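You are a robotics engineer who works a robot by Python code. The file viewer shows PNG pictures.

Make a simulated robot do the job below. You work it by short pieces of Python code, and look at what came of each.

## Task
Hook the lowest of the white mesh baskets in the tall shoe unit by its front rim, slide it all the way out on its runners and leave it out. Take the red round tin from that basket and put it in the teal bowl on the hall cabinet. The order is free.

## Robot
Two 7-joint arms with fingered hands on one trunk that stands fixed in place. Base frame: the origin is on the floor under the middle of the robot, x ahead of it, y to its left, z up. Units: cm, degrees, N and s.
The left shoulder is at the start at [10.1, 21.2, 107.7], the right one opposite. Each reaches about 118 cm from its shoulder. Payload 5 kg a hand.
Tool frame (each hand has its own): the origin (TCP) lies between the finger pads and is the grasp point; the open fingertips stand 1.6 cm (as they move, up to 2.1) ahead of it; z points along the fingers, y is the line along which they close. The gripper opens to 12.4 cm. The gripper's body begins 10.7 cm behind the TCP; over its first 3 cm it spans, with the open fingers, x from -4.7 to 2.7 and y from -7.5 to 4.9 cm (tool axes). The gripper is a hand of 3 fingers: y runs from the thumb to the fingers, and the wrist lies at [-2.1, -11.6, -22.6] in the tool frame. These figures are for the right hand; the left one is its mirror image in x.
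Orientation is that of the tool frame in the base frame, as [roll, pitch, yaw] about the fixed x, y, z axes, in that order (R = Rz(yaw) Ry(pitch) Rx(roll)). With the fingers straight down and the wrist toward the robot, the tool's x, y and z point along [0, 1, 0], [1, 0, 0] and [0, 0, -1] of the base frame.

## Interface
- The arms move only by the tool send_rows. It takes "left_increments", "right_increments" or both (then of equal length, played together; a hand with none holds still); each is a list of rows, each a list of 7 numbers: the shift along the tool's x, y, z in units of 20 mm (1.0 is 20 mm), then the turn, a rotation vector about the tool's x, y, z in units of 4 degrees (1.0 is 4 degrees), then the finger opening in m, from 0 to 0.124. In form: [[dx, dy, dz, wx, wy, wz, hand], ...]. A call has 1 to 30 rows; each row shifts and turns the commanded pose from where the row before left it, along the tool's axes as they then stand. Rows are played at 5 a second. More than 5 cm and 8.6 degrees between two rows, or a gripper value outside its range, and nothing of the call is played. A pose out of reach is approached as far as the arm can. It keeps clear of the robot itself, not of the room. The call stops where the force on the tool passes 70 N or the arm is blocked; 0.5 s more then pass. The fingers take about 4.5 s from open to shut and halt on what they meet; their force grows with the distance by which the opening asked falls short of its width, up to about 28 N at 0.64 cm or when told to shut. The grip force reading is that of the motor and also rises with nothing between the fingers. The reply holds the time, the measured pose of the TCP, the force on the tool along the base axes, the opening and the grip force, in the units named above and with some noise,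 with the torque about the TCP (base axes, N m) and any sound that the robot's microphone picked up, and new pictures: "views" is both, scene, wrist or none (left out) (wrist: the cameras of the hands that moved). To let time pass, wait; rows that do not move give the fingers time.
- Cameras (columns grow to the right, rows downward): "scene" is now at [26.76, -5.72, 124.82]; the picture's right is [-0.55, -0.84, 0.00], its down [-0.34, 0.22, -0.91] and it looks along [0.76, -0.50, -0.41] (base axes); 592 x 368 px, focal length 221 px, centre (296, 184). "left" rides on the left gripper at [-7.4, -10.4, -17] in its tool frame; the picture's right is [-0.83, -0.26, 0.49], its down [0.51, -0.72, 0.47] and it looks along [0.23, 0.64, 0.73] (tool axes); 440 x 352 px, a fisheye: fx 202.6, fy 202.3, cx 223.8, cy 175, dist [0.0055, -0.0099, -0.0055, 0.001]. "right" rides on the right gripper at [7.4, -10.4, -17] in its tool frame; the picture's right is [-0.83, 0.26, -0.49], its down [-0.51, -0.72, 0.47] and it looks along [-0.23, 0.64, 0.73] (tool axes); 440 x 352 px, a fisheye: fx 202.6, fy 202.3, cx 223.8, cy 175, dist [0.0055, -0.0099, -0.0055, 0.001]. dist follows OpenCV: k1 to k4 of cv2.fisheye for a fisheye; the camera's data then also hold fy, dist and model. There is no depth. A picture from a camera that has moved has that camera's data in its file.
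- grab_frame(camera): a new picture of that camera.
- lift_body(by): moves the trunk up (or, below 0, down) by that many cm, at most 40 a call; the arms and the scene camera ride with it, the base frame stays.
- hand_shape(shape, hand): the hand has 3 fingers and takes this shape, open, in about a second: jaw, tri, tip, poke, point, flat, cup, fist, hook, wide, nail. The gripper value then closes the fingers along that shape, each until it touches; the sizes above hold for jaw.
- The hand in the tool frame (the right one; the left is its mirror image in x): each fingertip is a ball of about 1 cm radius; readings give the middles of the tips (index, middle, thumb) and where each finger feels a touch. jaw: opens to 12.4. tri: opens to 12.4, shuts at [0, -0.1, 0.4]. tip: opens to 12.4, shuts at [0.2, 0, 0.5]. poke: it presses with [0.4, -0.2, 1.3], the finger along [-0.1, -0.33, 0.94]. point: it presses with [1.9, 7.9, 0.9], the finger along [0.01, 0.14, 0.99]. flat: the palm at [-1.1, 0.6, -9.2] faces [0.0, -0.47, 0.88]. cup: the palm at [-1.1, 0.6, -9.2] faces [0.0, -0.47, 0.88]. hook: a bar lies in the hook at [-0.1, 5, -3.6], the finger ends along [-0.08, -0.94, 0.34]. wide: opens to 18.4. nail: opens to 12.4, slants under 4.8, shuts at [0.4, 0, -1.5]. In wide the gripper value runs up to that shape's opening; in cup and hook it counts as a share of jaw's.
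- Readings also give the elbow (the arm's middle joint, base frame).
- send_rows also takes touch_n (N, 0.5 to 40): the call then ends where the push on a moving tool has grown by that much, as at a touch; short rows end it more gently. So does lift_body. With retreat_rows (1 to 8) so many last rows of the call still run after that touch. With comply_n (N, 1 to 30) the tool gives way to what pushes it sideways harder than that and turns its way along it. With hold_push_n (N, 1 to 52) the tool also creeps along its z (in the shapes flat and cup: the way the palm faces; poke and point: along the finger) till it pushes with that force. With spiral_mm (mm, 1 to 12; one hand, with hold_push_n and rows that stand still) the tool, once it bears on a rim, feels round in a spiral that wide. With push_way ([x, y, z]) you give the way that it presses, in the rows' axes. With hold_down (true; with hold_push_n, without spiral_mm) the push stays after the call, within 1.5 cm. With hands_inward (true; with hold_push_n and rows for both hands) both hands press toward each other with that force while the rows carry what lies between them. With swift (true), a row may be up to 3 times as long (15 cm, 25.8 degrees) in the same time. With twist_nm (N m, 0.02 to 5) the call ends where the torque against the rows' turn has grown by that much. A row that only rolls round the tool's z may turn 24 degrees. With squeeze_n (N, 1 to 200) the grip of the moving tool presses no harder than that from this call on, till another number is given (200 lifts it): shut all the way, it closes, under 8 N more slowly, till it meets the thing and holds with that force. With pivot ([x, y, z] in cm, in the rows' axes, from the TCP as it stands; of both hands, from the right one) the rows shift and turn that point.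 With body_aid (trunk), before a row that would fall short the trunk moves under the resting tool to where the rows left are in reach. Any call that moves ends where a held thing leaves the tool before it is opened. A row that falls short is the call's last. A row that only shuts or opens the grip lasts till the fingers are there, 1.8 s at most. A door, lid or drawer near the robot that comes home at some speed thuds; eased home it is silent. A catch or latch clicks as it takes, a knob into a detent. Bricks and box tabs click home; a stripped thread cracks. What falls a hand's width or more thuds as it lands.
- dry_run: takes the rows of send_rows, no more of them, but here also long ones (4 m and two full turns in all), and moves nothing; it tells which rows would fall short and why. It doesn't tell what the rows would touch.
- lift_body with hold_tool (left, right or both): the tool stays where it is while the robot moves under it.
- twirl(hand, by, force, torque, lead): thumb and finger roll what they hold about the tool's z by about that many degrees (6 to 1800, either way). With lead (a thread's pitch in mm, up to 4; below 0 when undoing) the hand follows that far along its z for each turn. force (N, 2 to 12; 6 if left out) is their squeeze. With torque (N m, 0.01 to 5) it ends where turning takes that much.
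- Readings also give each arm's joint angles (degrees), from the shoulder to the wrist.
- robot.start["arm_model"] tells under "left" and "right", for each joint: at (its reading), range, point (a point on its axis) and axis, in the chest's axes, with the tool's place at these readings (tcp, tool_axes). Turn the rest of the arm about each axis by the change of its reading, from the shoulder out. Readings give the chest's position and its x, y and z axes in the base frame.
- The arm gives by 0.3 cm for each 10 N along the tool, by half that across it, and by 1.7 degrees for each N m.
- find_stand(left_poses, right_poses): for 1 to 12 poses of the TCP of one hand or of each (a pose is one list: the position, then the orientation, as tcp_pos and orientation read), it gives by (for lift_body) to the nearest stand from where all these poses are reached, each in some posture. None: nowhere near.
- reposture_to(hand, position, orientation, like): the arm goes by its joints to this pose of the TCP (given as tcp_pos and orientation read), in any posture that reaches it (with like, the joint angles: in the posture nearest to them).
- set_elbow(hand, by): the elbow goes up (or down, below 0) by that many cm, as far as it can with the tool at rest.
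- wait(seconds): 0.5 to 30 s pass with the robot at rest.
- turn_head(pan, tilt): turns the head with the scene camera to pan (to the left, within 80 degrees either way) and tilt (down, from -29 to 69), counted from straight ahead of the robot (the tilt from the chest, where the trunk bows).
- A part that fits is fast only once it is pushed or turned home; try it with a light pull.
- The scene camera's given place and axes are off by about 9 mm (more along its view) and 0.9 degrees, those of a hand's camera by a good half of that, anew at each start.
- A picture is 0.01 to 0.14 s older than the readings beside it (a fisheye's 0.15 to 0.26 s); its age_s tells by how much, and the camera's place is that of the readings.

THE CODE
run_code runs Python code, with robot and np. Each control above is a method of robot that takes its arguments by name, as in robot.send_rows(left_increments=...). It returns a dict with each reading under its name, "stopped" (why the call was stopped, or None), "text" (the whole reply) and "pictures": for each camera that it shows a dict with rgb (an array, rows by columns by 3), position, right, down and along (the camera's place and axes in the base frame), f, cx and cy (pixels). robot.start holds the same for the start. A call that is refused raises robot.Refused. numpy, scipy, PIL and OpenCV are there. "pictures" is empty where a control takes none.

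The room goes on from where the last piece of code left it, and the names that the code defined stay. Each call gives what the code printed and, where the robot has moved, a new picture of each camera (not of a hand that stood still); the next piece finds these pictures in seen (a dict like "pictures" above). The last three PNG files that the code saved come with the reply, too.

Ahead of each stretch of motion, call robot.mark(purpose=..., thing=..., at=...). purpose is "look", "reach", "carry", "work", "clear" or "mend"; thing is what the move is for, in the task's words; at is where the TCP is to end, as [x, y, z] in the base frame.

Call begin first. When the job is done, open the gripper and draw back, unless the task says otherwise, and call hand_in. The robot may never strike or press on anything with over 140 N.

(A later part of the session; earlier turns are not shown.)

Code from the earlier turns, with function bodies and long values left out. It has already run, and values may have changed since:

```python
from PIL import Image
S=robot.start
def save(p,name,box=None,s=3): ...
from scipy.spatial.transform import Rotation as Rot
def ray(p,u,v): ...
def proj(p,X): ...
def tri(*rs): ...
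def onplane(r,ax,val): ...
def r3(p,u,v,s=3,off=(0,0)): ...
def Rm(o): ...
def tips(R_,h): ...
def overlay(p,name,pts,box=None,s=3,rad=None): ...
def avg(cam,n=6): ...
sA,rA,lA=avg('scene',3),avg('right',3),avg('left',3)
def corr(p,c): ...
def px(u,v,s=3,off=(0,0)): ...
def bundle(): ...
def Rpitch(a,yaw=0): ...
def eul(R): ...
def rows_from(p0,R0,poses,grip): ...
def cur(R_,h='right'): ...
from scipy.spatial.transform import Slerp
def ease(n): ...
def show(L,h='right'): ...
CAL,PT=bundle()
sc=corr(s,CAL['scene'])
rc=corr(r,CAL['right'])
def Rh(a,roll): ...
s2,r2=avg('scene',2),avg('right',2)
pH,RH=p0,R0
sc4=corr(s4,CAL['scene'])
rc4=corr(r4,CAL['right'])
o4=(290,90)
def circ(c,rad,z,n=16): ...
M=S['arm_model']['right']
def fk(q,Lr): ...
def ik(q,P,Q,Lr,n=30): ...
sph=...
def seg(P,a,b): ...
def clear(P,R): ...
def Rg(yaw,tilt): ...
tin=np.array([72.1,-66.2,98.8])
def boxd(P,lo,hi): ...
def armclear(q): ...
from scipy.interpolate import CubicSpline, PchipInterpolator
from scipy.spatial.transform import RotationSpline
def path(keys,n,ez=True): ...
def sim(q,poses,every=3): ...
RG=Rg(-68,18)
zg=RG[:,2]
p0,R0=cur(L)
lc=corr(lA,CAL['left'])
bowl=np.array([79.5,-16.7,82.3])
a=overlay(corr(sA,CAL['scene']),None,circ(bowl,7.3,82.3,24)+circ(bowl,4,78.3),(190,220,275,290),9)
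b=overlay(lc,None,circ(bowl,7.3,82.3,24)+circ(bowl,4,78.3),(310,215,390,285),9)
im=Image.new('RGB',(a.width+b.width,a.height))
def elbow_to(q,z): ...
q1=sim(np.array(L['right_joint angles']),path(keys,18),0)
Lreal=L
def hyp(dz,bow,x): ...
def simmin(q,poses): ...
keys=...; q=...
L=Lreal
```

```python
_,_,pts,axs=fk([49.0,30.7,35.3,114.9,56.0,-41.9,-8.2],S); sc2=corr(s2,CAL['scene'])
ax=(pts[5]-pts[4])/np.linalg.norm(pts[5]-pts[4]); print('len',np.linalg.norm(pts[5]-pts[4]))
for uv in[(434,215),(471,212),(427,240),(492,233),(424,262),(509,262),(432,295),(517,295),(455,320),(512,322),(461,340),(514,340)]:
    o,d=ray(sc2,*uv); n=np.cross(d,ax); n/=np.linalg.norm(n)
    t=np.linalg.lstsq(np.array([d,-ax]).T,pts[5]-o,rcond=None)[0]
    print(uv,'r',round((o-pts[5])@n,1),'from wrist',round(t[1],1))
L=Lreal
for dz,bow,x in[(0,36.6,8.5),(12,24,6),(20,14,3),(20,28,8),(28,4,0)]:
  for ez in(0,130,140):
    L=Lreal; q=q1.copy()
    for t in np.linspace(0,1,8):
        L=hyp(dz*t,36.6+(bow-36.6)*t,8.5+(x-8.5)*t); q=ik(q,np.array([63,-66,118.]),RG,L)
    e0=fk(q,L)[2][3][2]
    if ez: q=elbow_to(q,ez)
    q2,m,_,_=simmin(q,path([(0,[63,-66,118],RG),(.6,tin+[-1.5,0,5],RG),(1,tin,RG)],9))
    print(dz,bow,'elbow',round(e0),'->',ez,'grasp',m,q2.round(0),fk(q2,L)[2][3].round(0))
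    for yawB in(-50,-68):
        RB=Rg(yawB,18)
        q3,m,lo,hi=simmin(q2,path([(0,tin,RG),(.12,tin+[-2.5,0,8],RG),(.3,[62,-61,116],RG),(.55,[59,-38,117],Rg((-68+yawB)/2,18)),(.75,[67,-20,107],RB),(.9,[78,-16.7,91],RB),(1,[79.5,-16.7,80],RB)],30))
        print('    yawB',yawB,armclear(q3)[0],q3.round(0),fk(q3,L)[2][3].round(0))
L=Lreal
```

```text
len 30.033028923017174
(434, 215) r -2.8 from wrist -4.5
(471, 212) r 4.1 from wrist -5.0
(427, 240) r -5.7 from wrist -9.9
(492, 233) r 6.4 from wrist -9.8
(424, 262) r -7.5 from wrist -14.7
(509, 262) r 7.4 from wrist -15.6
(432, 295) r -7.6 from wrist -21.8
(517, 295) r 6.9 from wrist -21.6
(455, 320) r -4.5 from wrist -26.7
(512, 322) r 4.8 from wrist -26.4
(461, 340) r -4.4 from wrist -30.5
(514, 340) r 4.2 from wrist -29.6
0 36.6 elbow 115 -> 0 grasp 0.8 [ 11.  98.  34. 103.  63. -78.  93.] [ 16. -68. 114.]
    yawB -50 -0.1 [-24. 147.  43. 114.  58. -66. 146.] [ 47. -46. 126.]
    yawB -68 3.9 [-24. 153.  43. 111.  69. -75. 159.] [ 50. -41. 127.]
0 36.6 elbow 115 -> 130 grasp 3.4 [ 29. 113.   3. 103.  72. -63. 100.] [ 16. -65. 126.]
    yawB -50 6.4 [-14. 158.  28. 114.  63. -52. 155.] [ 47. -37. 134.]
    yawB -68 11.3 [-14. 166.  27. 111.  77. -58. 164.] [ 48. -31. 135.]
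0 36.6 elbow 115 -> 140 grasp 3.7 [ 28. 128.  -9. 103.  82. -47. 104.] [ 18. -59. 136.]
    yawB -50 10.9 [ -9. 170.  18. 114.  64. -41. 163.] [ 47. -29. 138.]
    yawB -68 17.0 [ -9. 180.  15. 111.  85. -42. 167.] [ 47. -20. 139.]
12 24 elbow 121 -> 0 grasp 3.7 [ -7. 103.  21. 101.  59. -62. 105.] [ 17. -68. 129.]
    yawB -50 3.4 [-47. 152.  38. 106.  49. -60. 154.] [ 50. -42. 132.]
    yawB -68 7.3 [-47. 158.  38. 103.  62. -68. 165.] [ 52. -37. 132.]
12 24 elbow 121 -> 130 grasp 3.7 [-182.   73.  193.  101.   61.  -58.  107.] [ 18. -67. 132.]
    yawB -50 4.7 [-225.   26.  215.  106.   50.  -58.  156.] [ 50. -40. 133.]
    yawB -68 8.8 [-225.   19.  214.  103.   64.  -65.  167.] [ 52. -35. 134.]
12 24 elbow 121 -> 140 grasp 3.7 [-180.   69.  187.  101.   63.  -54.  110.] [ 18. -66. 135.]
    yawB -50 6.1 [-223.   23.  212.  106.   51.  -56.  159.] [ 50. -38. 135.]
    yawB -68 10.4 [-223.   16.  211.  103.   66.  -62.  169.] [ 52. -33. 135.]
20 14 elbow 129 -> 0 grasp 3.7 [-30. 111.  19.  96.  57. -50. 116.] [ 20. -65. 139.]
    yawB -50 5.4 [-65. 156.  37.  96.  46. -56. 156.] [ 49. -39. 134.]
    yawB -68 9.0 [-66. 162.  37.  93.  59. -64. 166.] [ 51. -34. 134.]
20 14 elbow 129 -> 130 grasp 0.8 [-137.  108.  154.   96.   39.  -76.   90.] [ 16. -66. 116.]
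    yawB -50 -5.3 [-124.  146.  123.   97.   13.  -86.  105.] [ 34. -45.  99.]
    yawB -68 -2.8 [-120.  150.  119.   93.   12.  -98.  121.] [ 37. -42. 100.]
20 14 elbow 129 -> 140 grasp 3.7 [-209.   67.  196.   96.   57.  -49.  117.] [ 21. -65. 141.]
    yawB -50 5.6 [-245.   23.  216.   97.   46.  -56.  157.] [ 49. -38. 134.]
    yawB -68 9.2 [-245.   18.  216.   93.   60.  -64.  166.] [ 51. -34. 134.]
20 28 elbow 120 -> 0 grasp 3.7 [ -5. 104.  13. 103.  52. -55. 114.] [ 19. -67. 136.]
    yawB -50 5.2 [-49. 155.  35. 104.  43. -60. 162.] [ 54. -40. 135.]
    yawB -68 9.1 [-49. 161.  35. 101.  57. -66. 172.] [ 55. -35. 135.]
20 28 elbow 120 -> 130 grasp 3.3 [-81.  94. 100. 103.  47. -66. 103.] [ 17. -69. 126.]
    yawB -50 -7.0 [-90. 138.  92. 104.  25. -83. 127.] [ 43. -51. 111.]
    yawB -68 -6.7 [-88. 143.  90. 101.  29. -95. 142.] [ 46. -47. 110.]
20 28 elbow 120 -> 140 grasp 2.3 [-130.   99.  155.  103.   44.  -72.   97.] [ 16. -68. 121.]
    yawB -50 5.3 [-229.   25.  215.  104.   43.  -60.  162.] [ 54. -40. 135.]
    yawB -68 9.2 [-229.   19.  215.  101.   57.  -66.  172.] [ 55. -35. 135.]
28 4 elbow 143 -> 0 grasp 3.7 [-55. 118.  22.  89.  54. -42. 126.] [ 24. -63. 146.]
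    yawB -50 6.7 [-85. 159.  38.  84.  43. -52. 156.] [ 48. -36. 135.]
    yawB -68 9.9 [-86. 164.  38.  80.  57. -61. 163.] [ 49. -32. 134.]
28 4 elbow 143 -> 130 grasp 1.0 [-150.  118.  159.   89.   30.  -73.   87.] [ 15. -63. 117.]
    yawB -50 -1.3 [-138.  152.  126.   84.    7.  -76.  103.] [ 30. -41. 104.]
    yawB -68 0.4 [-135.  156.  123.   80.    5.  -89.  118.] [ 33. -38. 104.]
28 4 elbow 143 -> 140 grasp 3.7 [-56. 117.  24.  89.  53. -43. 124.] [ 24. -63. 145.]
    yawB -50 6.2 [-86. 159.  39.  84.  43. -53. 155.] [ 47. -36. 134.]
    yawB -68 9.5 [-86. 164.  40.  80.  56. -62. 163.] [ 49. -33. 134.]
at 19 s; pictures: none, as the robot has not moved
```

```python
RNG=np.array(M['range'])
def armpts(q):
    p,R,pts,_=fk(q,L); ax=(pts[4]-pts[5])/30
    return [(pts[3],7),(pts[4],5),(pts[5],6)]+[(pts[5]+ax*d,r_) for d,r_ in[(10,6.2),(14,7.5),(17,7.6),(20,7.6)]]+[(pts[2]+(pts[3]-pts[2])*t,7.5) for t in(.3,.6)]
EDG=[((47.8,-37.7,109.25),(47.8,-80.2,109.25)),((47.8,-37.7,109.25),(80,-37.7,109.25)),((47.8,-37.7,109.25),(50.7,-41,96.9)),((50.7,-41,96.9),(50.7,-77.3,96.9)),((50.7,-41,96.9),(77,-41,96.9))]
def armclear(q):
    Ps=armpts(q)
    b=min(min(min(seg(P,*e) for e in EDG)-.6,boxd(P,(50,-78,96.5),(80,-40,105)))-rad for P,rad in Ps)
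    o=min(min(boxd(P,(61.3,-27.5,0),(106,100,77.6)),boxd(P,(70.5,-85,0),(106,-33.5,200)))-rad for P,rad in Ps)
    return round(b,1),round(o,1)
def swivel(q,n=60,step=4):
    P,Q,_,_=fk(q,L); out=[]; prev=None
    for _ in range(n):
        p,R,pts,axs=fk(q,L)
        J=np.vstack([np.cross(axs,p-pts).T/30,axs.T]); v=np.linalg.svd(J)[2][-1]
        if prev is None:
            if fk(q+v*.1,L)[2][3][1]>pts[3][1]: v=-v
        elif v@prev<0: v=-v
        prev=v; q=ik(q+v*step,P,Q,L); out.append(q)
    return out
for dz,bow,x in[(0,36.6,8.5),(28,4,0)]:
  L=hyp(dz,bow,x)
  for yawB in(-20,-68,-90):
    q=ik([50,5,-40,100,0,-100,100],np.array([79.5,-16.8,80.3]),Rg(yawB,18),L,100)
    print(dz,'yawB',yawB)
    for qq in swivel(q,75)[::5]:
        print('   ',qq.round(0),fk(qq,L)[2][3].round(0),*armclear(qq),'OK' if np.all((qq>RNG[:,0])&(qq<RNG[:,1])) else '-')
L=Lreal
```

```text
0 yawB -20
    [ 73.  32. -26. 115.  27. -94.  61.] [ 37. -45.  76.] 2.9 6.1 OK
    [ 80.  40. -38. 115.  34. -89.  70.] [ 38. -50.  82.] -0.8 5.5 OK
    [ 88.  47. -50. 115.  39. -83.  78.] [ 39. -54.  88.] -4.0 5.0 OK
    [ 99.  51. -64. 115.  42. -77.  85.] [ 40. -56.  94.] -5.6 4.7 OK
    [110.  54. -78. 115.  45. -72.  91.] [ 40. -58.  99.] -6.2 4.4 OK
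    [121.  54. -92. 115.  48. -66.  96.] [ 41. -58. 105.] -6.3 4.3 OK
    [ 133.   53. -106.  115.   49.  -61.  102.] [ 41. -57. 110.] -6.0 4.1 OK
    [ 144.   50. -120.  115.   51.  -55.  108.] [ 42. -56. 116.] -6.8 3.9 OK
    [ 154.   45. -134.  115.   51.  -48.  115.] [ 43. -53. 122.] -6.3 3.7 OK
    [ 162.   38. -146.  115.   50.  -40.  124.] [ 44. -49. 128.] -2.9 3.8 OK
    [ 167.   30. -156.  115.   47.  -33.  135.] [ 44. -44. 133.] 0.4 4.2 -
    [ 171.   22. -163.  115.   40.  -26.  149.] [ 45. -38. 136.] 3.1 4.9 -
    [ 172.   15. -169.  115.   31.  -22.  163.] [ 45. -33. 138.] 5.0 5.8 -
    [ 173.   10. -173.  115.   20.  -19.  178.] [ 45. -29. 140.] 6.5 6.7 -
    [ 174.    5. -176.  115.    9.  -18.  194.] [ 45. -25. 140.] 7.7 7.2 -
0 yawB -68
    [  77.   19.  -32.  111.   -4. -122.   93.] [ 42. -35.  75.] 12.9 3.9 -
    [  82.   26.  -41.  111.    8. -122.  104.] [ 44. -40.  79.] 9.9 5.6 -
    [  89.   32.  -51.  111.   19. -120.  114.] [ 45. -44.  84.] 5.4 7.0 -
    [  97.   36.  -62.  111.   28. -117.  123.] [ 46. -47.  89.] 1.0 5.7 -
    [ 107.   39.  -74.  111.   37. -112.  131.] [ 47. -49.  95.] -4.1 4.8 OK
    [ 117.   41.  -86.  111.   44. -106.  138.] [ 48. -50. 101.] -5.2 4.2 OK
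    [ 127.   40.  -99.  111.   51. -100.  144.] [ 49. -49. 108.] -5.7 4.0 OK
    [ 138.   38. -112.  111.   57.  -93.  149.] [ 49. -48. 114.] -4.1 4.1 OK
    [ 147.   34. -125.  111.   63.  -84.  154.] [ 50. -45. 121.] 0.7 4.8 OK
    [ 156.   27. -137.  111.   69.  -75.  158.] [ 49. -41. 127.] 6.0 6.2 OK
    [ 163.   19. -148.  111.   74.  -64.  162.] [ 49. -35. 132.] 9.6 8.4 -
    [ 168.    9. -158.  111.   80.  -52.  165.] [ 48. -27. 137.] 13.6 11.6 -
    [ 172.   -2. -167.  111.   86.  -40.  167.] [ 46. -19. 139.] 17.5 15.4 -
    [ 174.  -13. -175.  111.   94.  -28.  167.] [ 45. -10. 139.] 20.5 17.5 -
    [ 174.  -22. -183.  111.  104.  -18.  163.] [ 43.  -3. 138.] 22.8 17.5 -
0 yawB -90
    [  80.   13.  -33.  103.  -14. -134.  105.] [ 44. -30.  75.] 15.8 3.0 -
    [  84.   19.  -41.  103.   -0. -135.  116.] [ 46. -34.  79.] 12.2 3.8 -
    [  89.   24.  -49.  103.   12. -134.  127.] [ 47. -38.  82.] 7.4 5.7 -
    [  96.   28.  -58.  103.   25. -132.  137.] [ 49. -41.  87.] 2.5 6.8 -
    [ 103.   32.  -68.  103.   36. -127.  146.] [ 50. -43.  92.] -2.8 5.5 -
    [ 112.   34.  -79.  103.   46. -122.  153.] [ 51. -45.  98.] -7.0 4.7 -
    [ 122.   34.  -92.  103.   55. -115.  159.] [ 51. -45. 104.] -7.0 4.3 -
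    [ 131.   33. -104.  103.   64. -108.  164.] [ 52. -44. 110.] -3.3 4.5 OK
    [ 141.   30. -117.  103.   71.  -99.  168.] [ 52. -42. 117.] 1.0 5.2 OK
    [ 150.   25. -129.  103.   78.  -90.  170.] [ 52. -39. 123.] 4.8 6.3 OK
    [ 157.   18. -140.  103.   86.  -79.  172.] [ 51. -34. 129.] 9.5 8.6 OK
    [ 163.   10. -150.  103.   94.  -68.  172.] [ 50. -28. 133.] 14.6 12.0 -
    [ 167.    1. -160.  103.  103.  -57.  170.] [ 49. -20. 136.] 18.9 15.6 -
    [ 170.   -9. -168.  103.  113.  -47.  166.] [ 47. -13. 138.] 22.3 17.5 -
    [ 171.  -18. -176.  103.  125.  -39.  159.] [ 45.  -6. 137.] 24.7 17.5 -
28 yawB -20
    [ 38.  32. -46.  85.  21. -57.  68.] [ 28. -44. 103.] -1.1 7.2 OK
    [ 46.  37. -60.  85.  24. -54.  78.] [ 30. -47. 108.] -3.0 7.2 OK
    [ 55.  39. -75.  85.  27. -50.  87.] [ 33. -49. 113.] -3.7 6.9 OK
    [ 64.  41. -89.  85.  28. -47.  96.] [ 36. -50. 118.] -5.4 6.2 OK
    [  73.   40. -104.   85.   29.  -43.  106.] [ 38. -49. 122.] -5.3 5.6 OK
    [  82.   37. -117.   85.   30.  -39.  116.] [ 41. -48. 127.] -3.4 4.9 OK
    [  90.   33. -131.   85.   28.  -35.  128.] [ 43. -45. 131.] -0.9 4.3 OK
    [  96.   28. -142.   85.   26.  -31.  141.] [ 45. -41. 135.] 1.3 4.1 OK
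    [ 100.   21. -153.   85.   21.  -28.  155.] [ 47. -37. 138.] 3.4 4.3 -
    [ 103.   15. -161.   85.   15.  -26.  171.] [ 48. -33. 140.] 5.2 5.0 -
    [ 104.    9. -169.   85.    8.  -25.  186.] [ 49. -28. 142.] 6.8 5.9 -
    [ 105.    3. -176.   85.    0.  -24.  202.] [ 50. -24. 142.] 8.4 7.0 -
    [ 105.   -3. -184.   85.   -8.  -25.  218.] [ 50. -19. 142.] 9.9 7.2 -
    [ 104.   -9. -191.   85.  -15.  -26.  234.] [ 49. -14. 142.] 11.4 7.2 -
    [ 102.  -16. -200.   85.  -21.  -28.  249.] [ 48.  -9. 140.] 11.7 7.2 -
28 yawB -68
    [ 38.  18. -43.  80.  -5. -89. 109.] [ 30. -34. 100.] 9.2 14.3 OK
    [ 44.  24. -56.  80.   4. -89. 117.] [ 33. -38. 104.] 5.0 12.7 OK
    [ 52.  27. -69.  80.  13. -88. 126.] [ 36. -40. 108.] 1.6 11.2 OK
    [ 60.  29. -82.  80.  22. -85. 133.] [ 38. -41. 113.] -0.4 9.9 OK
    [ 69.  29. -96.  80.  30. -82. 141.] [ 41. -41. 118.] 0.0 8.9 OK
    [  78.   28. -110.   80.   38.  -77.  148.] [ 44. -40. 123.] 3.1 8.1 OK
    [  85.   24. -123.   80.   46.  -71.  154.] [ 46. -38. 128.] 6.9 8.0 OK
    [  92.   18. -137.   80.   54.  -64.  161.] [ 48. -34. 133.] 9.5 8.7 OK
    [  98.   11. -149.   80.   61.  -56.  167.] [ 49. -29. 137.] 12.6 10.3 -
    [ 102.    3. -161.   80.   69.  -47.  172.] [ 50. -23. 140.] 16.0 12.9 -
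    [ 104.   -6. -173.   80.   77.  -37.  176.] [ 49. -16. 141.] 18.7 16.0 -
    [ 104.  -15. -185.   80.   86.  -28.  179.] [ 48.  -9. 141.] 21.1 17.5 -
    [ 102.  -24. -196.   80.   96.  -18.  179.] [ 46.  -3. 140.] 22.8 17.5 -
    [ 100.  -30. -205.   80.  110.  -12.  173.] [ 44.   1. 138.] 22.8 17.5 -
    [  98.  -33. -211.   80.  125.   -8.  162.] [ 43.   3. 136.] 22.8 17.5 -
28 yawB -90
    [  40.   10.  -39.   72.  -11. -101.  123.] [ 32. -28. 100.] 12.9 14.8 OK
    [  45.   16.  -51.   72.    1. -101.  131.] [ 35. -31. 103.] 8.2 14.4 OK
    [  52.   19.  -64.   72.   12. -101.  138.] [ 37. -34. 107.] 3.8 12.6 OK
    [ 59.  22. -76.  72.  23. -98. 146.] [ 40. -36. 111.] 0.8 11.1 OK
    [ 66.  23. -90.  72.  34. -95. 152.] [ 42. -36. 116.] 0.9 10.0 OK
    [  74.   22. -103.   72.   44.  -90.  158.] [ 45. -36. 120.] 4.0 9.5 OK
    [  81.   19. -116.   72.   54.  -84.  163.] [ 47. -34. 125.] 8.4 9.5 OK
    [  88.   15. -129.   72.   64.  -77.  168.] [ 48. -31. 129.] 12.2 10.4 OK
    [  93.   10. -142.   72.   74.  -69.  171.] [ 49. -27. 133.] 14.9 11.9 OK
    [  98.    3. -154.   72.   85.  -61.  172.] [ 50. -22. 137.] 17.8 14.2 -
    [ 100.   -5. -166.   72.   96.  -52.  172.] [ 50. -17. 139.] 20.7 16.9 -
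    [ 101.  -12. -177.   72.  108.  -44.  170.] [ 49. -11. 139.] 23.1 17.5 -
    [ 101.  -19. -187.   72.  122.  -37.  165.] [ 47.  -6. 139.] 24.8 17.5 -
    [ 100.  -25. -196.   72.  136.  -32.  158.] [ 46.  -2. 138.] 26.2 17.5 -
    [  98.  -30. -205.   72.  151.  -29.  150.] [ 44.   1. 136.] 26.9 17.5 -
at 19 s; pictures: none, as the robot has not moved
```

```python
L=Lreal
robot.mark(purpose='clear',thing='lowest white mesh basket',at=[49.3,-58.2,107.8])
p0,R0=cur(L)
poses=[(p0+d,R0) for d in np.array([[.2,0,.3],[.35,0,1.0],[.4,0,2.0],[.4,0,3.2],[.4,0,4.4],[.4,0,5.2]])]
L=robot.send_rows(right_increments=rows_from(p0,R0,poses,0.124))
show(L)
if L['stopped'] is None and 'right_touch' not in L:
    robot.mark(purpose='reach',thing='red round tin',at=[72.1,-66.2,98.8])
    L=robot.lift_body(by=22,hold_tool='left')
    print(L['text'])
```

```text
stopped None t 20.4
right_tcp_pos: [49.21, -58.2, 107.97]
right_orientation: [115.0, -10.0, 89.8]
right_force: [0.2, 0.5, -0.4]
right_ft_torque: [0.03, 0.03, -0.01]
right_width: 3.99
right_gripper_force: 0.1
right_shape: hook
right_fingertips: [[1.19, 4.15, -1.98], [-1.47, 4.69, -1.22], [6.23, 5.91, -5.16]]
right_joint angles: [27.1, 30.3, 67.9, 136.0, 76.3, -53.5, -2.5]
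right_elbow: [4.89, -48.14, 68.39]
right joints allow a turn about the tool's z of: [30.0, -200.0]
trunk travel left (down, up): [-26.6, 29.8]
chest position: [8.44, 0.01, 108.9]
time: 24.2
left_tcp_pos: [83.47, -0.86, 132.61]
left_orientation: [-179.9, 0.0, 90.0]
left_force: [1.0, 0.6, -0.9]
left_ft_torque: [0.02, 0.04, 0.02]
left_width: 12.37
left_gripper_force: 0.0
left_shape: jaw
left_fingertips: [[-0.89, 7.06, 0.41], [1.59, 7.1, 0.49], [-0.03, -7.16, 0.19]]
left_joint angles: [108.5, 15.7, -51.6, 82.6, 47.1, -104.9, 47.6]
left_elbow: [52.49, 31.38, 129.18]
right_tcp_pos: [49.18, -58.16, 129.73]
right_orientation: [115.0, -10.0, 89.8]
right_force: [-1.0, -0.3, 0.5]
right_ft_torque: [0.0, -0.02, -0.02]
right_width: 3.99
right_gripper_force: 0.0
right_shape: hook
right_fingertips: [[1.19, 4.15, -1.98], [-1.47, 4.69, -1.22], [6.23, 5.91, -5.16]]
right_joint angles: [8.0, 35.5, 61.7, 133.5, 71.1, -44.6, 2.2]
right_elbow: [-1.32, -51.32, 92.94]
trunk travel left (down, up): [-48.6, 7.8]
chest position: [3.8, 0.02, 130.36]
chest axes: [[0.9296, 0.0, -0.3686], [0.0, 1.0, 0.0], [0.3686, 0.0, 0.9296]]
head pan, tilt: [-33.3, 24.0]
at 24 s; pictures: scene, right
```

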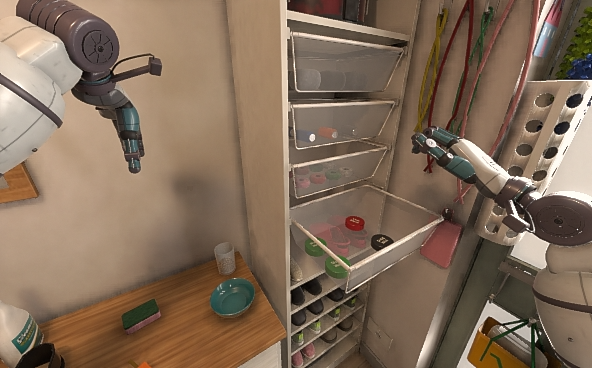

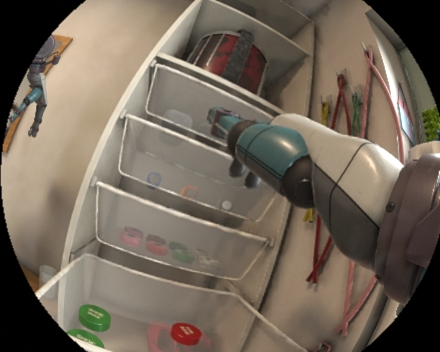

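```python
Lreal=L
s5,r5=avg('scene',3),avg('right',3); sc5,rc5=corr(s5,CAL['scene']),corr(r5,CAL['right'])
print(s5['position'])
c=[72.1,-66.2]
mk=circ(c,3.65,99.5,12)+[[47.8,-37.7,109.25],[47.8,-80.2,109.25],[79.6,-80.2,109.25],[79.6,-37.7,109.25]]+[[76.7,y,96.9] for y in np.linspace(-41,-77.3,9)]
overlay(sc5,'s.png',mk,(280,170,460,300),7); overlay(rc5,'r.png',mk,(50,240,270,352),6)
# holes in the rack on the door
print('rack',tri(ray(sc,*px(1596,505)),ray(sc5,475,233)))
PRE=np.array([60,-63,120.])
q0=np.array(L['right_joint angles'])
q=ik([60,50,0,100,30,-100,60],PRE,RG,L,100)
cands=swivel(q,60)[::5]
for qq in cands:
    q2,m,lo,hi=simmin(qq,path([(0,PRE,RG),(.6,tin+[-1.5,0,5],RG),(1,tin,RG)],9))
    q3,m3,lo3,hi3=simmin(q2,path([(0,tin,RG),(.12,tin+[-2.5,0,8],RG),(.3,[62,-61,116],RG),(.55,[59,-38,117],RG),(.75,[67,-20,107],RG),(.9,[78,-16.7,91],RG),(1,[79.5,-16.7,80],RG)],24))
    print(qq.round(0),fk(qq,L)[2][3].round(0),'|',m,q2.round(0),'|',armclear(q3)[0],q3.round(0),lo3[[2,5]])
```

```text
[ 19.63  -5.72 148.52]
rack (array([ 40.5, -86.3, 105.2]), [0.51, 0.51])
[  43.   60.   18.  116.   35. -112.   70.] [ 17. -63. 109.] | -3.9 [ 40.  50.   4.  97.  22. -87.  71.] | 6.1 [ 57.  24. -47.  93.   1. -99. 111.] [ -47. -138.]
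[  35.   70.   17.  116.   45. -104.   80.] [ 13. -66. 115.] | -1.9 [ 40.  60.  -5.  97.  30. -83.  80.] | 3.4 [ 63.  28. -56.  93.   8. -98. 118.] [ -56. -134.]
[ 24.  79.  21. 116.  52. -97.  87.] [  9. -68. 122.] | 0.0 [ 43.  67. -15.  97.  36. -78.  87.] | 10.2 [-58. 163.  35.  93.  59. -63. 167.] [-15. -91.]
[  9.  84.  32. 116.  55. -92.  90.] [  8. -69. 126.] | 8.6 [-23. 110.  19.  97.  55. -50. 117.] | 9.9 [-59. 162.  37.  93.  58. -64. 167.] [ 14. -89.]
[ -6.  85.  45. 116.  56. -90.  91.] [  7. -69. 127.] | 7.8 [-30. 106.  30.  97.  53. -54. 113.] | 8.3 [-62. 158.  43.  93.  55. -69. 164.] [ 30. -90.]
[-20.  86.  58. 116.  57. -89.  92.] [  7. -69. 128.] | 6.8 [-39. 103.  43.  97.  51. -58. 110.] | 6.4 [-67. 154.  50.  93.  51. -74. 160.] [ 43. -95.]
[-35.  87.  72. 116.  58. -88.  93.] [  7. -69. 129.] | 6.1 [-51. 101.  58.  97.  50. -60. 107.] | 3.5 [-73. 151.  60.  93.  46. -79. 155.] [  58. -100.]
[-49.  87.  86. 116.  58. -88.  93.] [  7. -69. 130.] | 5.4 [-64. 100.  73.  97.  49. -62. 105.] | 0.0 [-80. 148.  70.  93.  40. -84. 150.] [  70. -106.]
[-63.  87. 100. 116.  59. -87.  94.] [  6. -69. 130.] | 4.9 [-77.  99.  87.  97.  48. -64. 104.] | -2.5 [-87. 146.  81.  93.  34. -88. 144.] [  81. -112.]
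[-78.  87. 113. 116.  59. -86.  94.] [  6. -69. 131.] | 4.4 [-90. 100. 102.  97.  46. -66. 102.] | -2.3 [-95. 146.  92.  93.  28. -91. 138.] [  92. -117.]
[-92.  86. 127. 116.  60. -85.  95.] [  6. -69. 132.] | 3.8 [-103.  100.  117.   97.   45.  -68.  100.] | -0.8 [-102.  146.  102.   93.   22.  -94.  132.] [ 102. -123.]
[-107.   85.  141.  116.   61.  -83.   96.] [  6. -69. 133.] | 3.0 [-115.  102.  133.   97.   43.  -70.   98.] | 0.1 [-108.  148.  111.   93.   17.  -96.  127.] [ 111. -127.]
at 24 s; pictures: s.png, r.png
```

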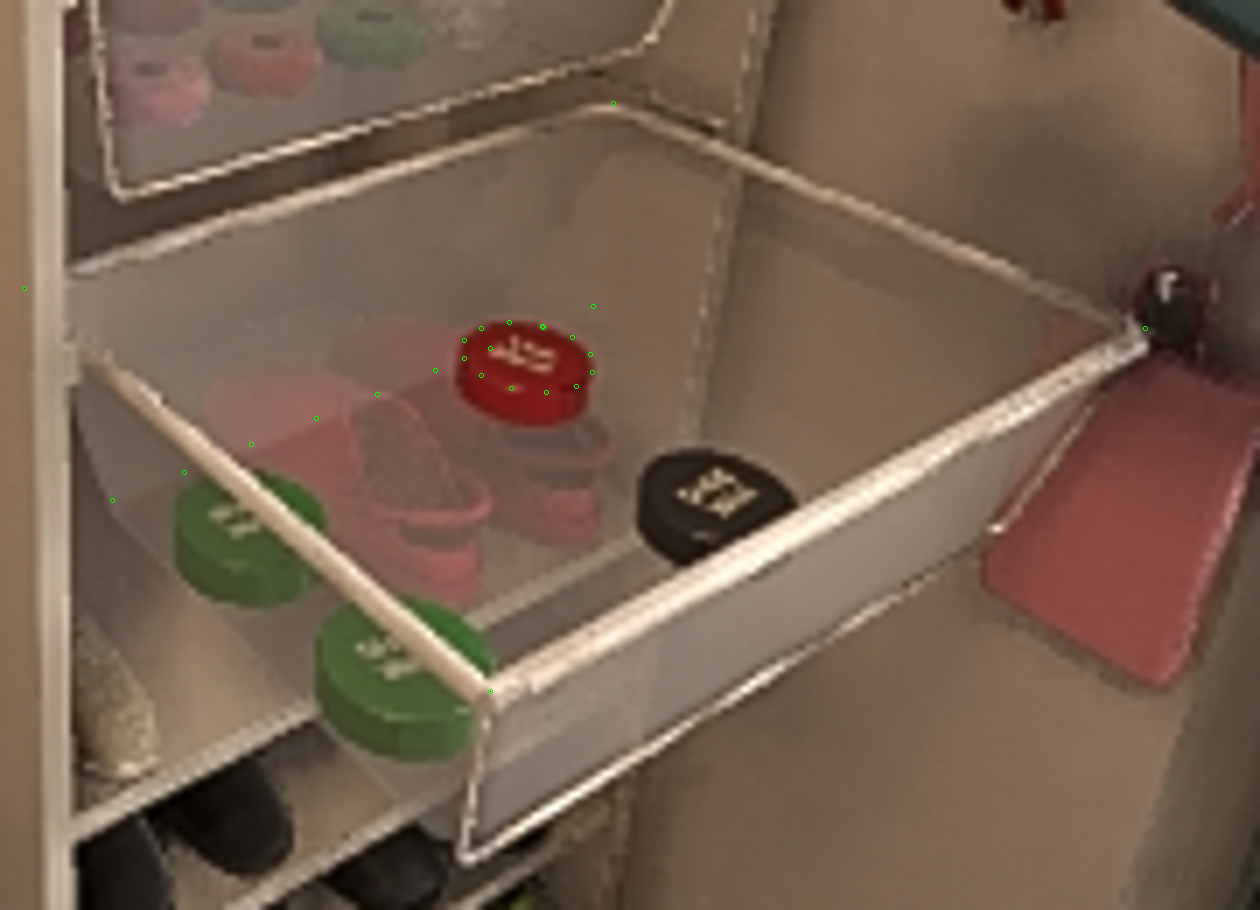

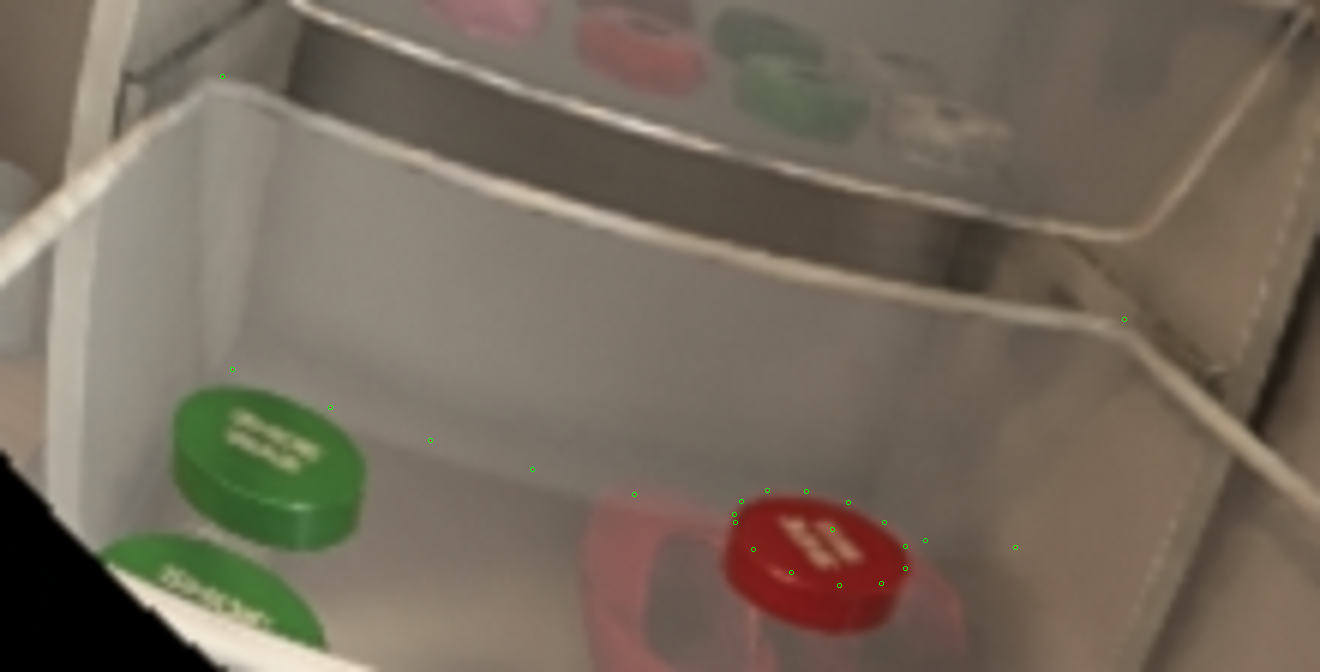

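```python
print('red top',tri(ray(sc5,*px(526,355,7,(280,170))),ray(rc5,*px(820,545,6,(50,240))),ray(sc4,*px(442,400,5,o4))))
print('backR',tri(ray(sc5,*px(607,105,7,(280,170))),ray(rc5,*px(1122,330,6,(50,240))),ray(rc4,*px(795,613))))
tin=np.array([71.9,-66.0,98.8])
def clear(P,R):
    o={'back':99,'upper':99,'front':99,'right':99}
    for c,rad in sph:
        X=P+R@np.array(c); xz=X[[0,2]]
        o['back']=min(o['back'],seg(xz,(76.0,96.9),(78.9,109.2))-rad)
        o['upper']=min(o['upper'],min(seg(xz,(75.1,115.1),(72.2,127.5)),seg(xz,(75.1,115.1),(100,115.1)),seg(xz,(75.3,131.3),(72.2,143.7)))-rad)
        o['front']=min(o['front'],seg(xz,(47.8,109.25),(50.7,96.9))-.6-rad)
        o['right']=min(o['right'],seg(X[1:],(-77.3,96.9),(-80.2,109.2))-rad)
    return {k:round(v,1) for k,v in o.items()}
for yaw,tilt in[(-70,18),(-73,20),(-76,22)]: print(yaw,tilt,*clear(tin,Rg(yaw,tilt)).values())
RG=Rg(-73,20)
PRE=np.array([61,-64,118.])
qP=ik([6,88,33,112,55,-90,92],PRE,RG,L,100); print(qP.round(0))
for t in np.linspace(0,1,11):
    q=q0+(qP-q0)*t; p,R,pts,_=fk(q,L)
    print(p.round(0),'wrist',pts[5].round(0),'elb',pts[3].round(0),*armclear(q),'ymin',round(min(P[1]-r_ for P,r_ in armpts(q))),*clear(p,R).values())
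q2=sim(qP,path([(0,PRE,RG),(.6,tin+[-1.8,0,5],RG),(1,tin,RG)],9))
```

```text
red top (array([ 72.2, -66.3,  99.3]), [0.19, 0.31, 0.12])
backR (array([ 79.6, -80.1, 109. ]), [0.27, 0.38, 0.2])
-70 18 0.5 1.9 9.0 3.4
-73 20 0.8 2.0 8.6 3.3
-76 22 1.1 2.0 8.2 3.3
[  5.  85.  32. 115.  53. -90.  97.]
[ 49. -58. 130.] wrist [ 24. -60. 128.] elb [ -1. -51.  93.] 24.0 40.5 ymin -66 34.1 20.1 13.3 21.8
[ 52. -57. 128.] wrist [ 27. -60. 130.] elb [ -1. -54.  96.] 23.0 37.9 ymin -67 31.9 16.4 12.4 22.9
[ 54. -56. 127.] wrist [ 29. -60. 132.] elb [ -0. -57.  99.] 21.7 35.2 ymin -68 28.4 13.3 11.7 24.0
[ 56. -56. 125.] wrist [ 32. -60. 133.] elb [  1. -60. 102.] 20.7 32.6 ymin -69 25.1 10.8 11.1 25.2
[ 57. -56. 124.] wrist [ 35. -60. 134.] elb [  1. -62. 105.] 19.9 30.0 ymin -70 22.2 8.9 10.8 25.2
[ 59. -56. 122.] wrist [ 37. -59. 135.] elb [  2. -64. 108.] 19.3 27.4 ymin -71 19.7 8.0 10.6 23.2
[ 60. -57. 121.] wrist [ 40. -58. 136.] elb [  3. -66. 112.] 19.0 25.0 ymin -73 18.0 7.2 10.6 21.0
[ 60. -58. 119.] wrist [ 42. -58. 137.] elb [  4. -67. 115.] 18.9 22.6 ymin -74 16.5 7.0 10.9 18.5
[ 61. -60. 118.] wrist [ 44. -57. 138.] elb [  5. -68. 119.] 19.1 20.4 ymin -75 15.7 7.3 11.3 16.2
[ 61. -62. 118.] wrist [ 46. -56. 138.] elb [  7. -69. 123.] 19.4 18.2 ymin -76 15.7 8.0 11.9 13.9
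[ 61. -64. 118.] wrist [ 48. -56. 138.] elb [  8. -69. 126.] 19.9 16.2 ymin -76 16.6 8.9 12.6 11.8
[ 66. -65. 111.] q [ -2.  94.  22. 108.  54. -74. 106.] elb [ 11. -69. 133.] arm 15.7 11.2 hand 9.3 5.7 13.7 7.1
[ 71. -66. 102.] q [-19. 107.  20. 100.  54. -57. 120.] elb [ 18. -66. 139.] arm 10.1 6.2 hand 2.4 2.2 10.1 4.0
[ 72. -66.  99.] q [-24. 110.  21.  98.  53. -54. 123.] elb [ 20. -66. 139.] arm 8.2 5.3 hand 0.8 2.0 8.6 3.3
at 24 s; pictures: none, as the robot has not moved
```

```python
def handclear(P,R):
    Ps=[(P+R@np.array(c),r_) for c,r_ in sph]+[(P,4)]
    return round(min(min(seg(X,*e) for e in EDG)-.6-r_ for X,r_ in Ps),1), round(min(boxd(X,(70.5,-85,0),(106,-33.5,200))-r_ for X,r_ in Ps),1)
for yawB,PB in[(-35,[66,-19,112.]),(-20,[66,-19,112.])]:
    RB=Rg(yawB,20); PB=np.array(PB)
    qB=ik([60,10,-15,130,15,-105,60],PB,RB,L,100); print('yawB',yawB,qB.round(0))
    for t in np.linspace(0,1,7):
        q=qP+(qB-qP)*t; p,R,pts,_=fk(q,L)
        up=R@RG.T@[0,0,1]
        print('  ',p.round(0),'tilt',round(np.degrees(np.arccos(up[2]))),'wrist',pts[5].round(0),'elb',pts[3].round(0),*armclear(q),*handclear(p,R))
    sim(qB,path([(0,PB,RB),(.6,[78,-16.8,93],RB),(1,[79.5,-16.8,80.3],RB)],9))
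print('rows only')
for yawB in(-73,-30):
    RB=Rg(yawB,20)
    q=elbow_to(qP,105)
    sim(q,path([(0,PRE,RG),(.35,[60,-38,117],Rg((-73+yawB)/2,20)),(.65,[68,-20,107],RB),(.87,[78,-16.7,91],RB),(1,[79.5,-16.7,80],RB)],24))
```

```text
yawB -35 [  57.   19.  -12.  130.   12. -121.   60.]
code21:11: RuntimeWarning: invalid value encountered in arccos
  print('  ',p.round(0),'tilt',round(np.degrees(np.arccos(up[2]))),'wrist',pts[5].round(0),'elb',pts[3].round(0),*armclear(q),*handclear(p,R))
Traceback (most recent call last):
  File "code21", line 11, in <module>
    print('  ',p.round(0),'tilt',round(np.degrees(np.arccos(up[2]))),'wrist',pts[5].round(0),'elb',pts[3].round(0),*armclear(q),*handclear(p,R))
                                 ~~~~~^^^^^^^^^^^^^^^^^^^^^^^^^^^^^^
ValueError: cannot convert float NaN to integer
at 24 s; pictures: none, as the robot has not moved
```

```python
for yawB,PB in[(-20,[68,-19,106.]),(0,[68,-19,108.])]:
    RB=Rg(yawB,20); PB=np.array(PB)
    qB=ik([55,10,-15,125,15,-105,50],PB,RB,L,100); print('yawB',yawB,qB.round(0))
    for t in np.linspace(0,1,7):
        q=qP+(qB-qP)*t; p,R,pts,_=fk(q,L)
        up=R@RG.T@[0,0,1]
        print('  ',p.round(0),'tilt',round(np.degrees(np.arccos(min(1,up[2])))),'wrist',pts[5].round(0),'elb',pts[3].round(0),*armclear(q),*handclear(p,R))
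    sim(qB,path([(0,PB,RB),(.6,[78,-16.8,93],RB),(1,[79.5,-16.8,80.3],RB)],9))
print('rows only')
for ez in(105,98):
  for yawB in(-73,-30):
    RB=Rg(yawB,20); print(ez,yawB)
    q=elbow_to(qP,ez)
    sim(q,path([(0,PRE,RG),(.35,[60,-38,117],Rg((-73+2*yawB)/3,20)),(.65,[68,-20,107],RB),(.87,[78,-16.7,91],RB),(1,[79.5,-16.7,80],RB)],24))
```

```text
yawB -20 [  49.   18.   -7.  126.   20. -108.   46.]
   [ 61. -64. 118.] tilt 0 wrist [ 48. -56. 138.] elb [  8. -69. 126.] 19.9 16.2 11.2 5.5
   [ 59. -63. 111.] tilt 4 wrist [ 47. -56. 133.] elb [  7. -67. 117.] 14.4 17.5 6.7 7.5
   [ 59. -59. 105.] tilt 7 wrist [ 47. -54. 127.] elb [  8. -64. 108.] 8.9 17.2 5.4 6.6
   [ 61. -52. 101.] tilt 8 wrist [ 49. -49. 123.] elb [ 12. -59. 101.] 3.8 15.6 4.2 3.9
   [ 64. -42.  99.] tilt 8 wrist [ 51. -42. 122.] elb [ 17. -52.  95.] -0.6 13.3 -1.8 0.2
   [ 66. -31. 101.] tilt 5 wrist [ 53. -34. 123.] elb [ 23. -45.  92.] -3.6 11.3 -1.6 -1.5
   [ 68. -19. 106.] tilt 0 wrist [ 54. -24. 126.] elb [ 30. -36.  91.] 0.4 13.1 11.2 7.2
[ 74. -18. 101.] q [ 49.  17. -10. 117.  17. -99.  45.] elb [ 30. -34.  91.] arm 1.5 9.4 hand -0.7 1.5 10.4 52.8
[ 79. -17.  89.] q [ 45.  15. -12. 104.  13. -82.  43.] elb [ 27. -33.  88.] arm 4.6 7.0 hand -3.0 5.9 9.8 50.8
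[ 80. -17.  80.] q [ 41.  15. -13.  97.  11. -72.  42.] elb [ 24. -32.  87.] arm 6.0 6.6 hand 1.6 11.3 8.5 49.5
yawB 0 [  52.   21.   -3.  121.   37. -106.   32.]
   [ 61. -64. 118.] tilt 0 wrist [ 48. -56. 138.] elb [  8. -69. 126.] 19.9 16.2 11.2 5.5
   [ 59. -63. 112.] tilt 5 wrist [ 47. -57. 134.] elb [  7. -68. 118.] 15.0 17.5 6.9 7.1
   [ 59. -58. 106.] tilt 9 wrist [ 47. -56. 129.] elb [  9. -64. 109.] 9.7 17.0 5.3 6.0
   [ 61. -51. 103.] tilt 11 wrist [ 49. -52. 125.] elb [ 13. -60. 102.] 4.5 15.1 6.1 3.0
   [ 64. -42. 102.] tilt 10 wrist [ 52. -46. 124.] elb [ 18. -54.  97.] -0.1 12.4 0.1 -0.8
   [ 66. -31. 103.] tilt 7 wrist [ 55. -38. 125.] elb [ 25. -46.  93.] -3.6 9.7 -0.2 -1.5
   [ 68. -19. 108.] tilt 0 wrist [ 56. -29. 128.] elb [ 32. -38.  93.] -3.1 8.9 12.5 6.5
[ 74. -18. 102.] q [ 51.  19.  -7. 112.  33. -96.  28.] elb [ 31. -36.  92.] arm -2.2 4.4 hand 0.1 -0.4 12.9 48.5
[ 79. -17.  89.] q [ 47.  17.  -9.  99.  30. -80.  22.] elb [ 28. -34.  89.] arm 1.4 1.7 hand -2.5 3.8 12.3 46.3
[ 80. -17.  80.] q [ 43.  16. -10.  93.  29. -71.  18.] elb [ 26. -34.  88.] arm 2.7 1.4 hand -0.3 10.0 11.0 44.9
rows only
105 -73
[ 61. -61. 118.] q [  45.   53.   16.  119.   26. -116.   73.] elb [ 20. -60. 105.] arm 9.7 16.5 hand 16.8 9.2 12.4 14.7
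[ 60. -52. 118.] q [  49.   50.    8.  126.   24. -124.   80.] elb [ 23. -58. 104.] arm 8.5 17.0 hand 17.2 9.8 11.8 22.3
[ 60. -40. 117.] q [  58.   43.   -7.  132.   19. -135.   88.] elb [ 29. -53. 103.] arm 5.9 17.2 hand 17.1 10.1 11.3 32.7
[ 63. -27. 114.] q [  64.   32.  -24.  131.   10. -140.   96.] elb [ 36. -46. 101.] arm -0.1 17.1 hand 13.2 8.2 11.8 44.3
[ 69. -19. 105.] q [  63.   25.  -35.  120.    2. -131.  102.] elb [ 37. -40.  98.] arm 2.3 15.5 hand 4.7 3.0 11.7 50.3
[ 77. -17.  93.] q [  60.   22.  -39.  104.   -2. -114.  107.] elb [ 36. -37.  96.] arm 6.2 13.5 hand -1.4 -0.2 10.8 51.5
[ 79. -17.  84.] q [  56.   21.  -41.   96.   -4. -104.  110.] elb [ 34. -36.  94.] arm 7.9 13.5 hand -2.1 7.7 10.6 52.3
[ 80. -17.  80.] q [  55.   21.  -42.   92.   -5. -100.  112.] elb [ 33. -36.  93.] arm 8.6 12.4 hand -2.0 10.8 9.9 53.0
105 -30
[ 61. -61. 118.] q [  44.   53.   18.  118.   28. -114.   70.] elb [ 19. -60. 105.] arm 10.0 17.0 hand 16.5 8.8 12.1 14.7
[ 60. -52. 118.] q [  46.   50.   14.  126.   32. -117.   70.] elb [ 21. -58. 103.] arm 9.5 18.6 hand 16.2 8.4 10.9 22.4
[ 60. -40. 117.] q [  50.   46.    6.  133.   36. -119.   70.] elb [ 25. -56. 102.] arm 8.0 19.5 hand 15.2 7.5 9.5 33.3
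[ 63. -27. 114.] q [  55.   38.   -9.  134.   33. -116.   71.] elb [ 29. -50. 100.] arm 3.2 17.3 hand 10.6 4.8 9.2 45.5
[ 69. -19. 105.] q [  54.   32.  -21.  125.   24. -104.   69.] elb [ 31. -46.  97.] arm -2.3 13.7 hand 1.9 2.3 11.2 51.9
[ 77. -17.  93.] q [ 52.  28. -28. 109.  16. -88.  68.] elb [ 30. -42.  94.] arm 0.4 10.2 hand -1.5 4.7 8.7 52.7
[ 79. -17.  84.] q [ 48.  27. -30. 101.  12. -77.  69.] elb [ 28. -41.  92.] arm 2.6 9.4 hand -1.4 9.2 8.4 52.5
[ 80. -17.  80.] q [ 46.  26. -30.  98.  10. -73.  69.] elb [ 27. -41.  91.] arm 3.1 9.3 hand 2.3 12.0 7.8 52.1
98 -73
[ 61. -61. 118.] q [  56.   29.   25.  119.   -2. -122.   43.] elb [ 32. -46.  98.] arm 3.6 16.5 hand 16.8 9.2 12.4 14.7
[ 60. -52. 118.] q [  56.   26.   18.  126.   -7. -128.   47.] elb [ 33. -43.  96.] arm 2.7 17.0 hand 17.2 9.8 11.8 22.3
[ 60. -40. 117.] q [  58.   20.    6.  132.  -14. -136.   53.] elb [ 35. -38.  96.] arm 1.1 17.2 hand 17.1 10.1 11.3 32.7
[ 63. -27. 114.] q [  57.   12.  -10.  131.  -24. -137.   63.] elb [ 36. -31.  94.] arm 6.5 18.6 hand 13.2 8.2 11.8 44.3
[ 69. -19. 105.] q [  53.    6.  -17.  120.  -28. -125.   73.] elb [ 33. -25.  91.] arm 12.4 19.7 hand 4.7 3.0 11.7 50.3
[ 77. -17.  93.] q [  49.    3.  -18.  104.  -27. -108.   83.] elb [ 31. -23.  89.] arm 16.0 18.3 hand -1.4 -0.2 10.8 51.5
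[ 79. -17.  84.] q [ 46.   3. -19.  96. -27. -98.  89.] elb [ 28. -23.  87.] arm 17.4 13.3 hand -2.1 7.7 10.6 52.3
[ 80. -17.  80.] q [ 44.   3. -19.  92. -27. -94.  91.] elb [ 27. -23.  87.] arm 17.7 11.1 hand -2.0 10.8 9.9 53.0
98 -30
[ 61. -61. 118.] q [  56.   30.   27.  118.    0. -121.   41.] elb [ 31. -46.  98.] arm 3.9 17.0 hand 16.5 8.8 12.1 14.7
[ 60. -52. 118.] q [  56.   25.   23.  126.    4. -126.   39.] elb [ 32. -43.  96.] arm 3.5 18.6 hand 16.2 8.4 10.9 22.4
[ 60. -40. 117.] q [  56.   20.   17.  133.    8. -129.   38.] elb [ 34. -38.  95.] arm 2.6 19.5 hand 15.2 7.5 9.5 33.3
[ 63. -27. 114.] q [  54.   12.    5.  134.    7. -125.   40.] elb [ 34. -31.  92.] arm 2.2 17.3 hand 10.6 4.8 9.2 45.5
[ 69. -19. 105.] q [  49.    7.   -3.  125.    3. -110.   41.] elb [ 30. -27.  89.] arm 5.4 13.7 hand 1.9 2.3 11.2 51.9
[ 77. -17.  93.] q [ 44.   6.  -7. 109.  -0. -91.  43.] elb [ 27. -25.  87.] arm 8.9 10.2 hand -1.5 4.7 8.7 52.7
[ 79. -17.  84.] q [ 41.   5.  -7. 101.  -1. -79.  44.] elb [ 25. -25.  86.] arm 10.6 9.4 hand -1.4 9.2 8.4 52.5
[ 80. -17.  80.] q [ 39.   5.  -7.  98.  -2. -74.  45.] elb [ 23. -25.  85.] arm 11.0 9.3 hand 2.3 12.0 7.8 52.1
at 24 s; pictures: none, as the robot has not moved
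```

```python
def carry_keys(RB): return [(0,tin,RG),(.12,tin+[-2.8,0,8],RG),(.3,[62,-61,116],RG),(.55,[61,-38,117],Slerp([0,1],Rot.from_matrix([RG,RB]))(.5).as_matrix()),(.75,[68,-20,107],RB),(.9,[78,-16.7,91],RB),(1,[79.5,-16.7,80.3],RB)]
for j1 in(100,115,130,145):
    qg=ik([j1,76,-j1+4,97,50,-62,108],tin,RG,L,100)
    qp,m,lo,hi=simmin(qg,path([(0,tin,RG),(.4,tin+[-1.8,0,5],RG),(1,PRE,RG)],9))
    q3,m3,lo3,hi3=simmin(qg,path(carry_keys(RG),24))
    print('grasp',qg.round(0),fk(qg,L)[2][3].round(0),*armclear(qg),'pre',qp.round(0),'bowl',q3.round(0),*armclear(q3),'min',m3,lo3,hi3)
    if j1 in(130,145):
        for t in np.linspace(0,1,11):
            q=q0+(qp-q0)*t; p,R,pts,_=fk(q,L)
            print('   ',p.round(0),'wrist',pts[5].round(0),'elb',pts[3].round(0),*armclear(q),'ymin',round(min(P[1]-r_ for P,r_ in armpts(q))),*handclear(p,R))
```

```text
grasp [104.  81. -94.  98.  46. -66. 111.] [ 17. -68. 128.] 4.7 5.3 pre [116.  93. -83. 115.  56. -86. 100.] bowl [ 93.  33. -99.  93.  35. -90. 150.] -1.8 6.9 min -1.8 [  93.   33.  -99.   93.   35. -113.  103.] [116.  91. -84. 132.  57. -67. 150.]
grasp [ 118.   80. -109.   98.   47.  -65.  113.] [ 17. -68. 130.] 5.3 5.3 pre [132.  93. -98. 115.  55. -86. 100.] bowl [ 101.   31. -111.   93.   42.  -85.  156.] 0.8 6.4 min 0.8 [ 101.   31. -111.   93.   42. -107.  103.] [130.  91. -99. 132.  61. -65. 156.]
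grasp [ 131.   79. -125.   98.   48.  -62.  115.] [ 18. -68. 132.] 5.9 5.3 pre [ 147.   93. -113.  115.   55.  -87.   99.] bowl [ 108.   28. -122.   93.   47.  -80.  161.] 4.4 6.4 min 4.4 [ 108.   28. -125.   93.   47. -100.  103.] [ 146.   91. -114.  132.   64.  -63.  161.]
    [ 49. -58. 130.] wrist [ 24. -60. 128.] elb [ -1. -51.  93.] 24.0 40.5 ymin -66 13.3 17.2
    [ 58. -48. 132.] wrist [ 34. -56. 132.] elb [  8. -55.  95.] 16.0 30.9 ymin -64 17.0 8.0
    [ 63. -37. 135.] wrist [ 41. -50. 136.] elb [ 16. -57. 100.] 11.7 23.8 ymin -64 18.8 2.1
    [ 66. -30. 135.] wrist [ 45. -44. 141.] elb [ 22. -60. 106.] 11.4 19.2 ymin -67 21.6 0.2
    [ 68. -25. 135.] wrist [ 48. -39. 144.] elb [ 25. -62. 113.] 13.5 16.4 ymin -69 23.1 3.1
    [ 69. -26. 133.] wrist [ 50. -37. 146.] elb [ 26. -64. 120.] 16.8 14.6 ymin -71 22.0 1.8
    [ 70. -30. 131.] wrist [ 51. -37. 146.] elb [ 24. -65. 126.] 20.8 13.5 ymin -72 18.4 -1.5
    [ 70. -38. 129.] wrist [ 51. -39. 146.] elb [ 21. -67. 130.] 23.0 13.1 ymin -74 15.1 -3.6
    [ 69. -47. 127.] wrist [ 51. -44. 145.] elb [ 16. -68. 132.] 24.0 13.4 ymin -75 15.1 -2.0
    [ 65. -56. 123.] wrist [ 50. -50. 143.] elb [ 11. -69. 131.] 23.4 14.6 ymin -76 17.2 0.1
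    [ 61. -64. 118.] wrist [ 48. -56. 138.] elb [  7. -69. 129.] 20.8 16.2 ymin -76 11.2 5.5
grasp [ 143.   76. -140.   98.   50.  -60.  118.] [ 19. -67. 134.] 6.8 5.3 pre [ 163.   94. -128.  115.   54.  -88.   99.] bowl [ 114.   24. -131.   93.   53.  -75.  166.] 7.6 6.9 min 7.0 [ 114.   24. -140.   93.   50.  -95.  103.] [ 162.   91. -126.  132.   68.  -60.  166.]
    [ 49. -58. 130.] wrist [ 24. -60. 128.] elb [ -1. -51.  93.] 24.0 40.5 ymin -66 13.3 17.2
    [ 58. -47. 133.] wrist [ 34. -55. 132.] elb [  9. -55.  95.] 15.4 30.3 ymin -64 17.6 7.5
    [ 63. -35. 136.] wrist [ 42. -48. 137.] elb [ 18. -57. 101.] 11.1 23.0 ymin -64 19.9 1.7
    [ 66. -27. 137.] wrist [ 46. -42. 142.] elb [ 24. -59. 108.] 11.8 18.6 ymin -66 23.5 2.1
    [ 68. -23. 136.] wrist [ 48. -37. 145.] elb [ 27. -62. 115.] 13.9 16.1 ymin -69 25.2 4.8
    [ 69. -24. 134.] wrist [ 50. -35. 147.] elb [ 27. -63. 123.] 17.0 14.6 ymin -70 23.9 3.6
    [ 70. -30. 132.] wrist [ 51. -35. 148.] elb [ 25. -65. 128.] 22.5 13.7 ymin -72 20.0 -1.0
    [ 70. -38. 131.] wrist [ 51. -39. 148.] elb [ 20. -67. 132.] 25.0 13.4 ymin -74 16.8 -3.4
    [ 68. -48. 128.] wrist [ 51. -44. 146.] elb [ 15. -68. 133.] 25.6 14.0 ymin -75 17.0 -1.5
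    [ 65. -57. 124.] wrist [ 49. -51. 143.] elb [ 11. -69. 132.] 24.1 15.1 ymin -76 17.8 0.8
    [ 61. -64. 118.] wrist [ 48. -56. 138.] elb [  7. -69. 128.] 20.6 16.2 ymin -76 11.2 5.5
at 24 s; pictures: none, as the robot has not moved
```

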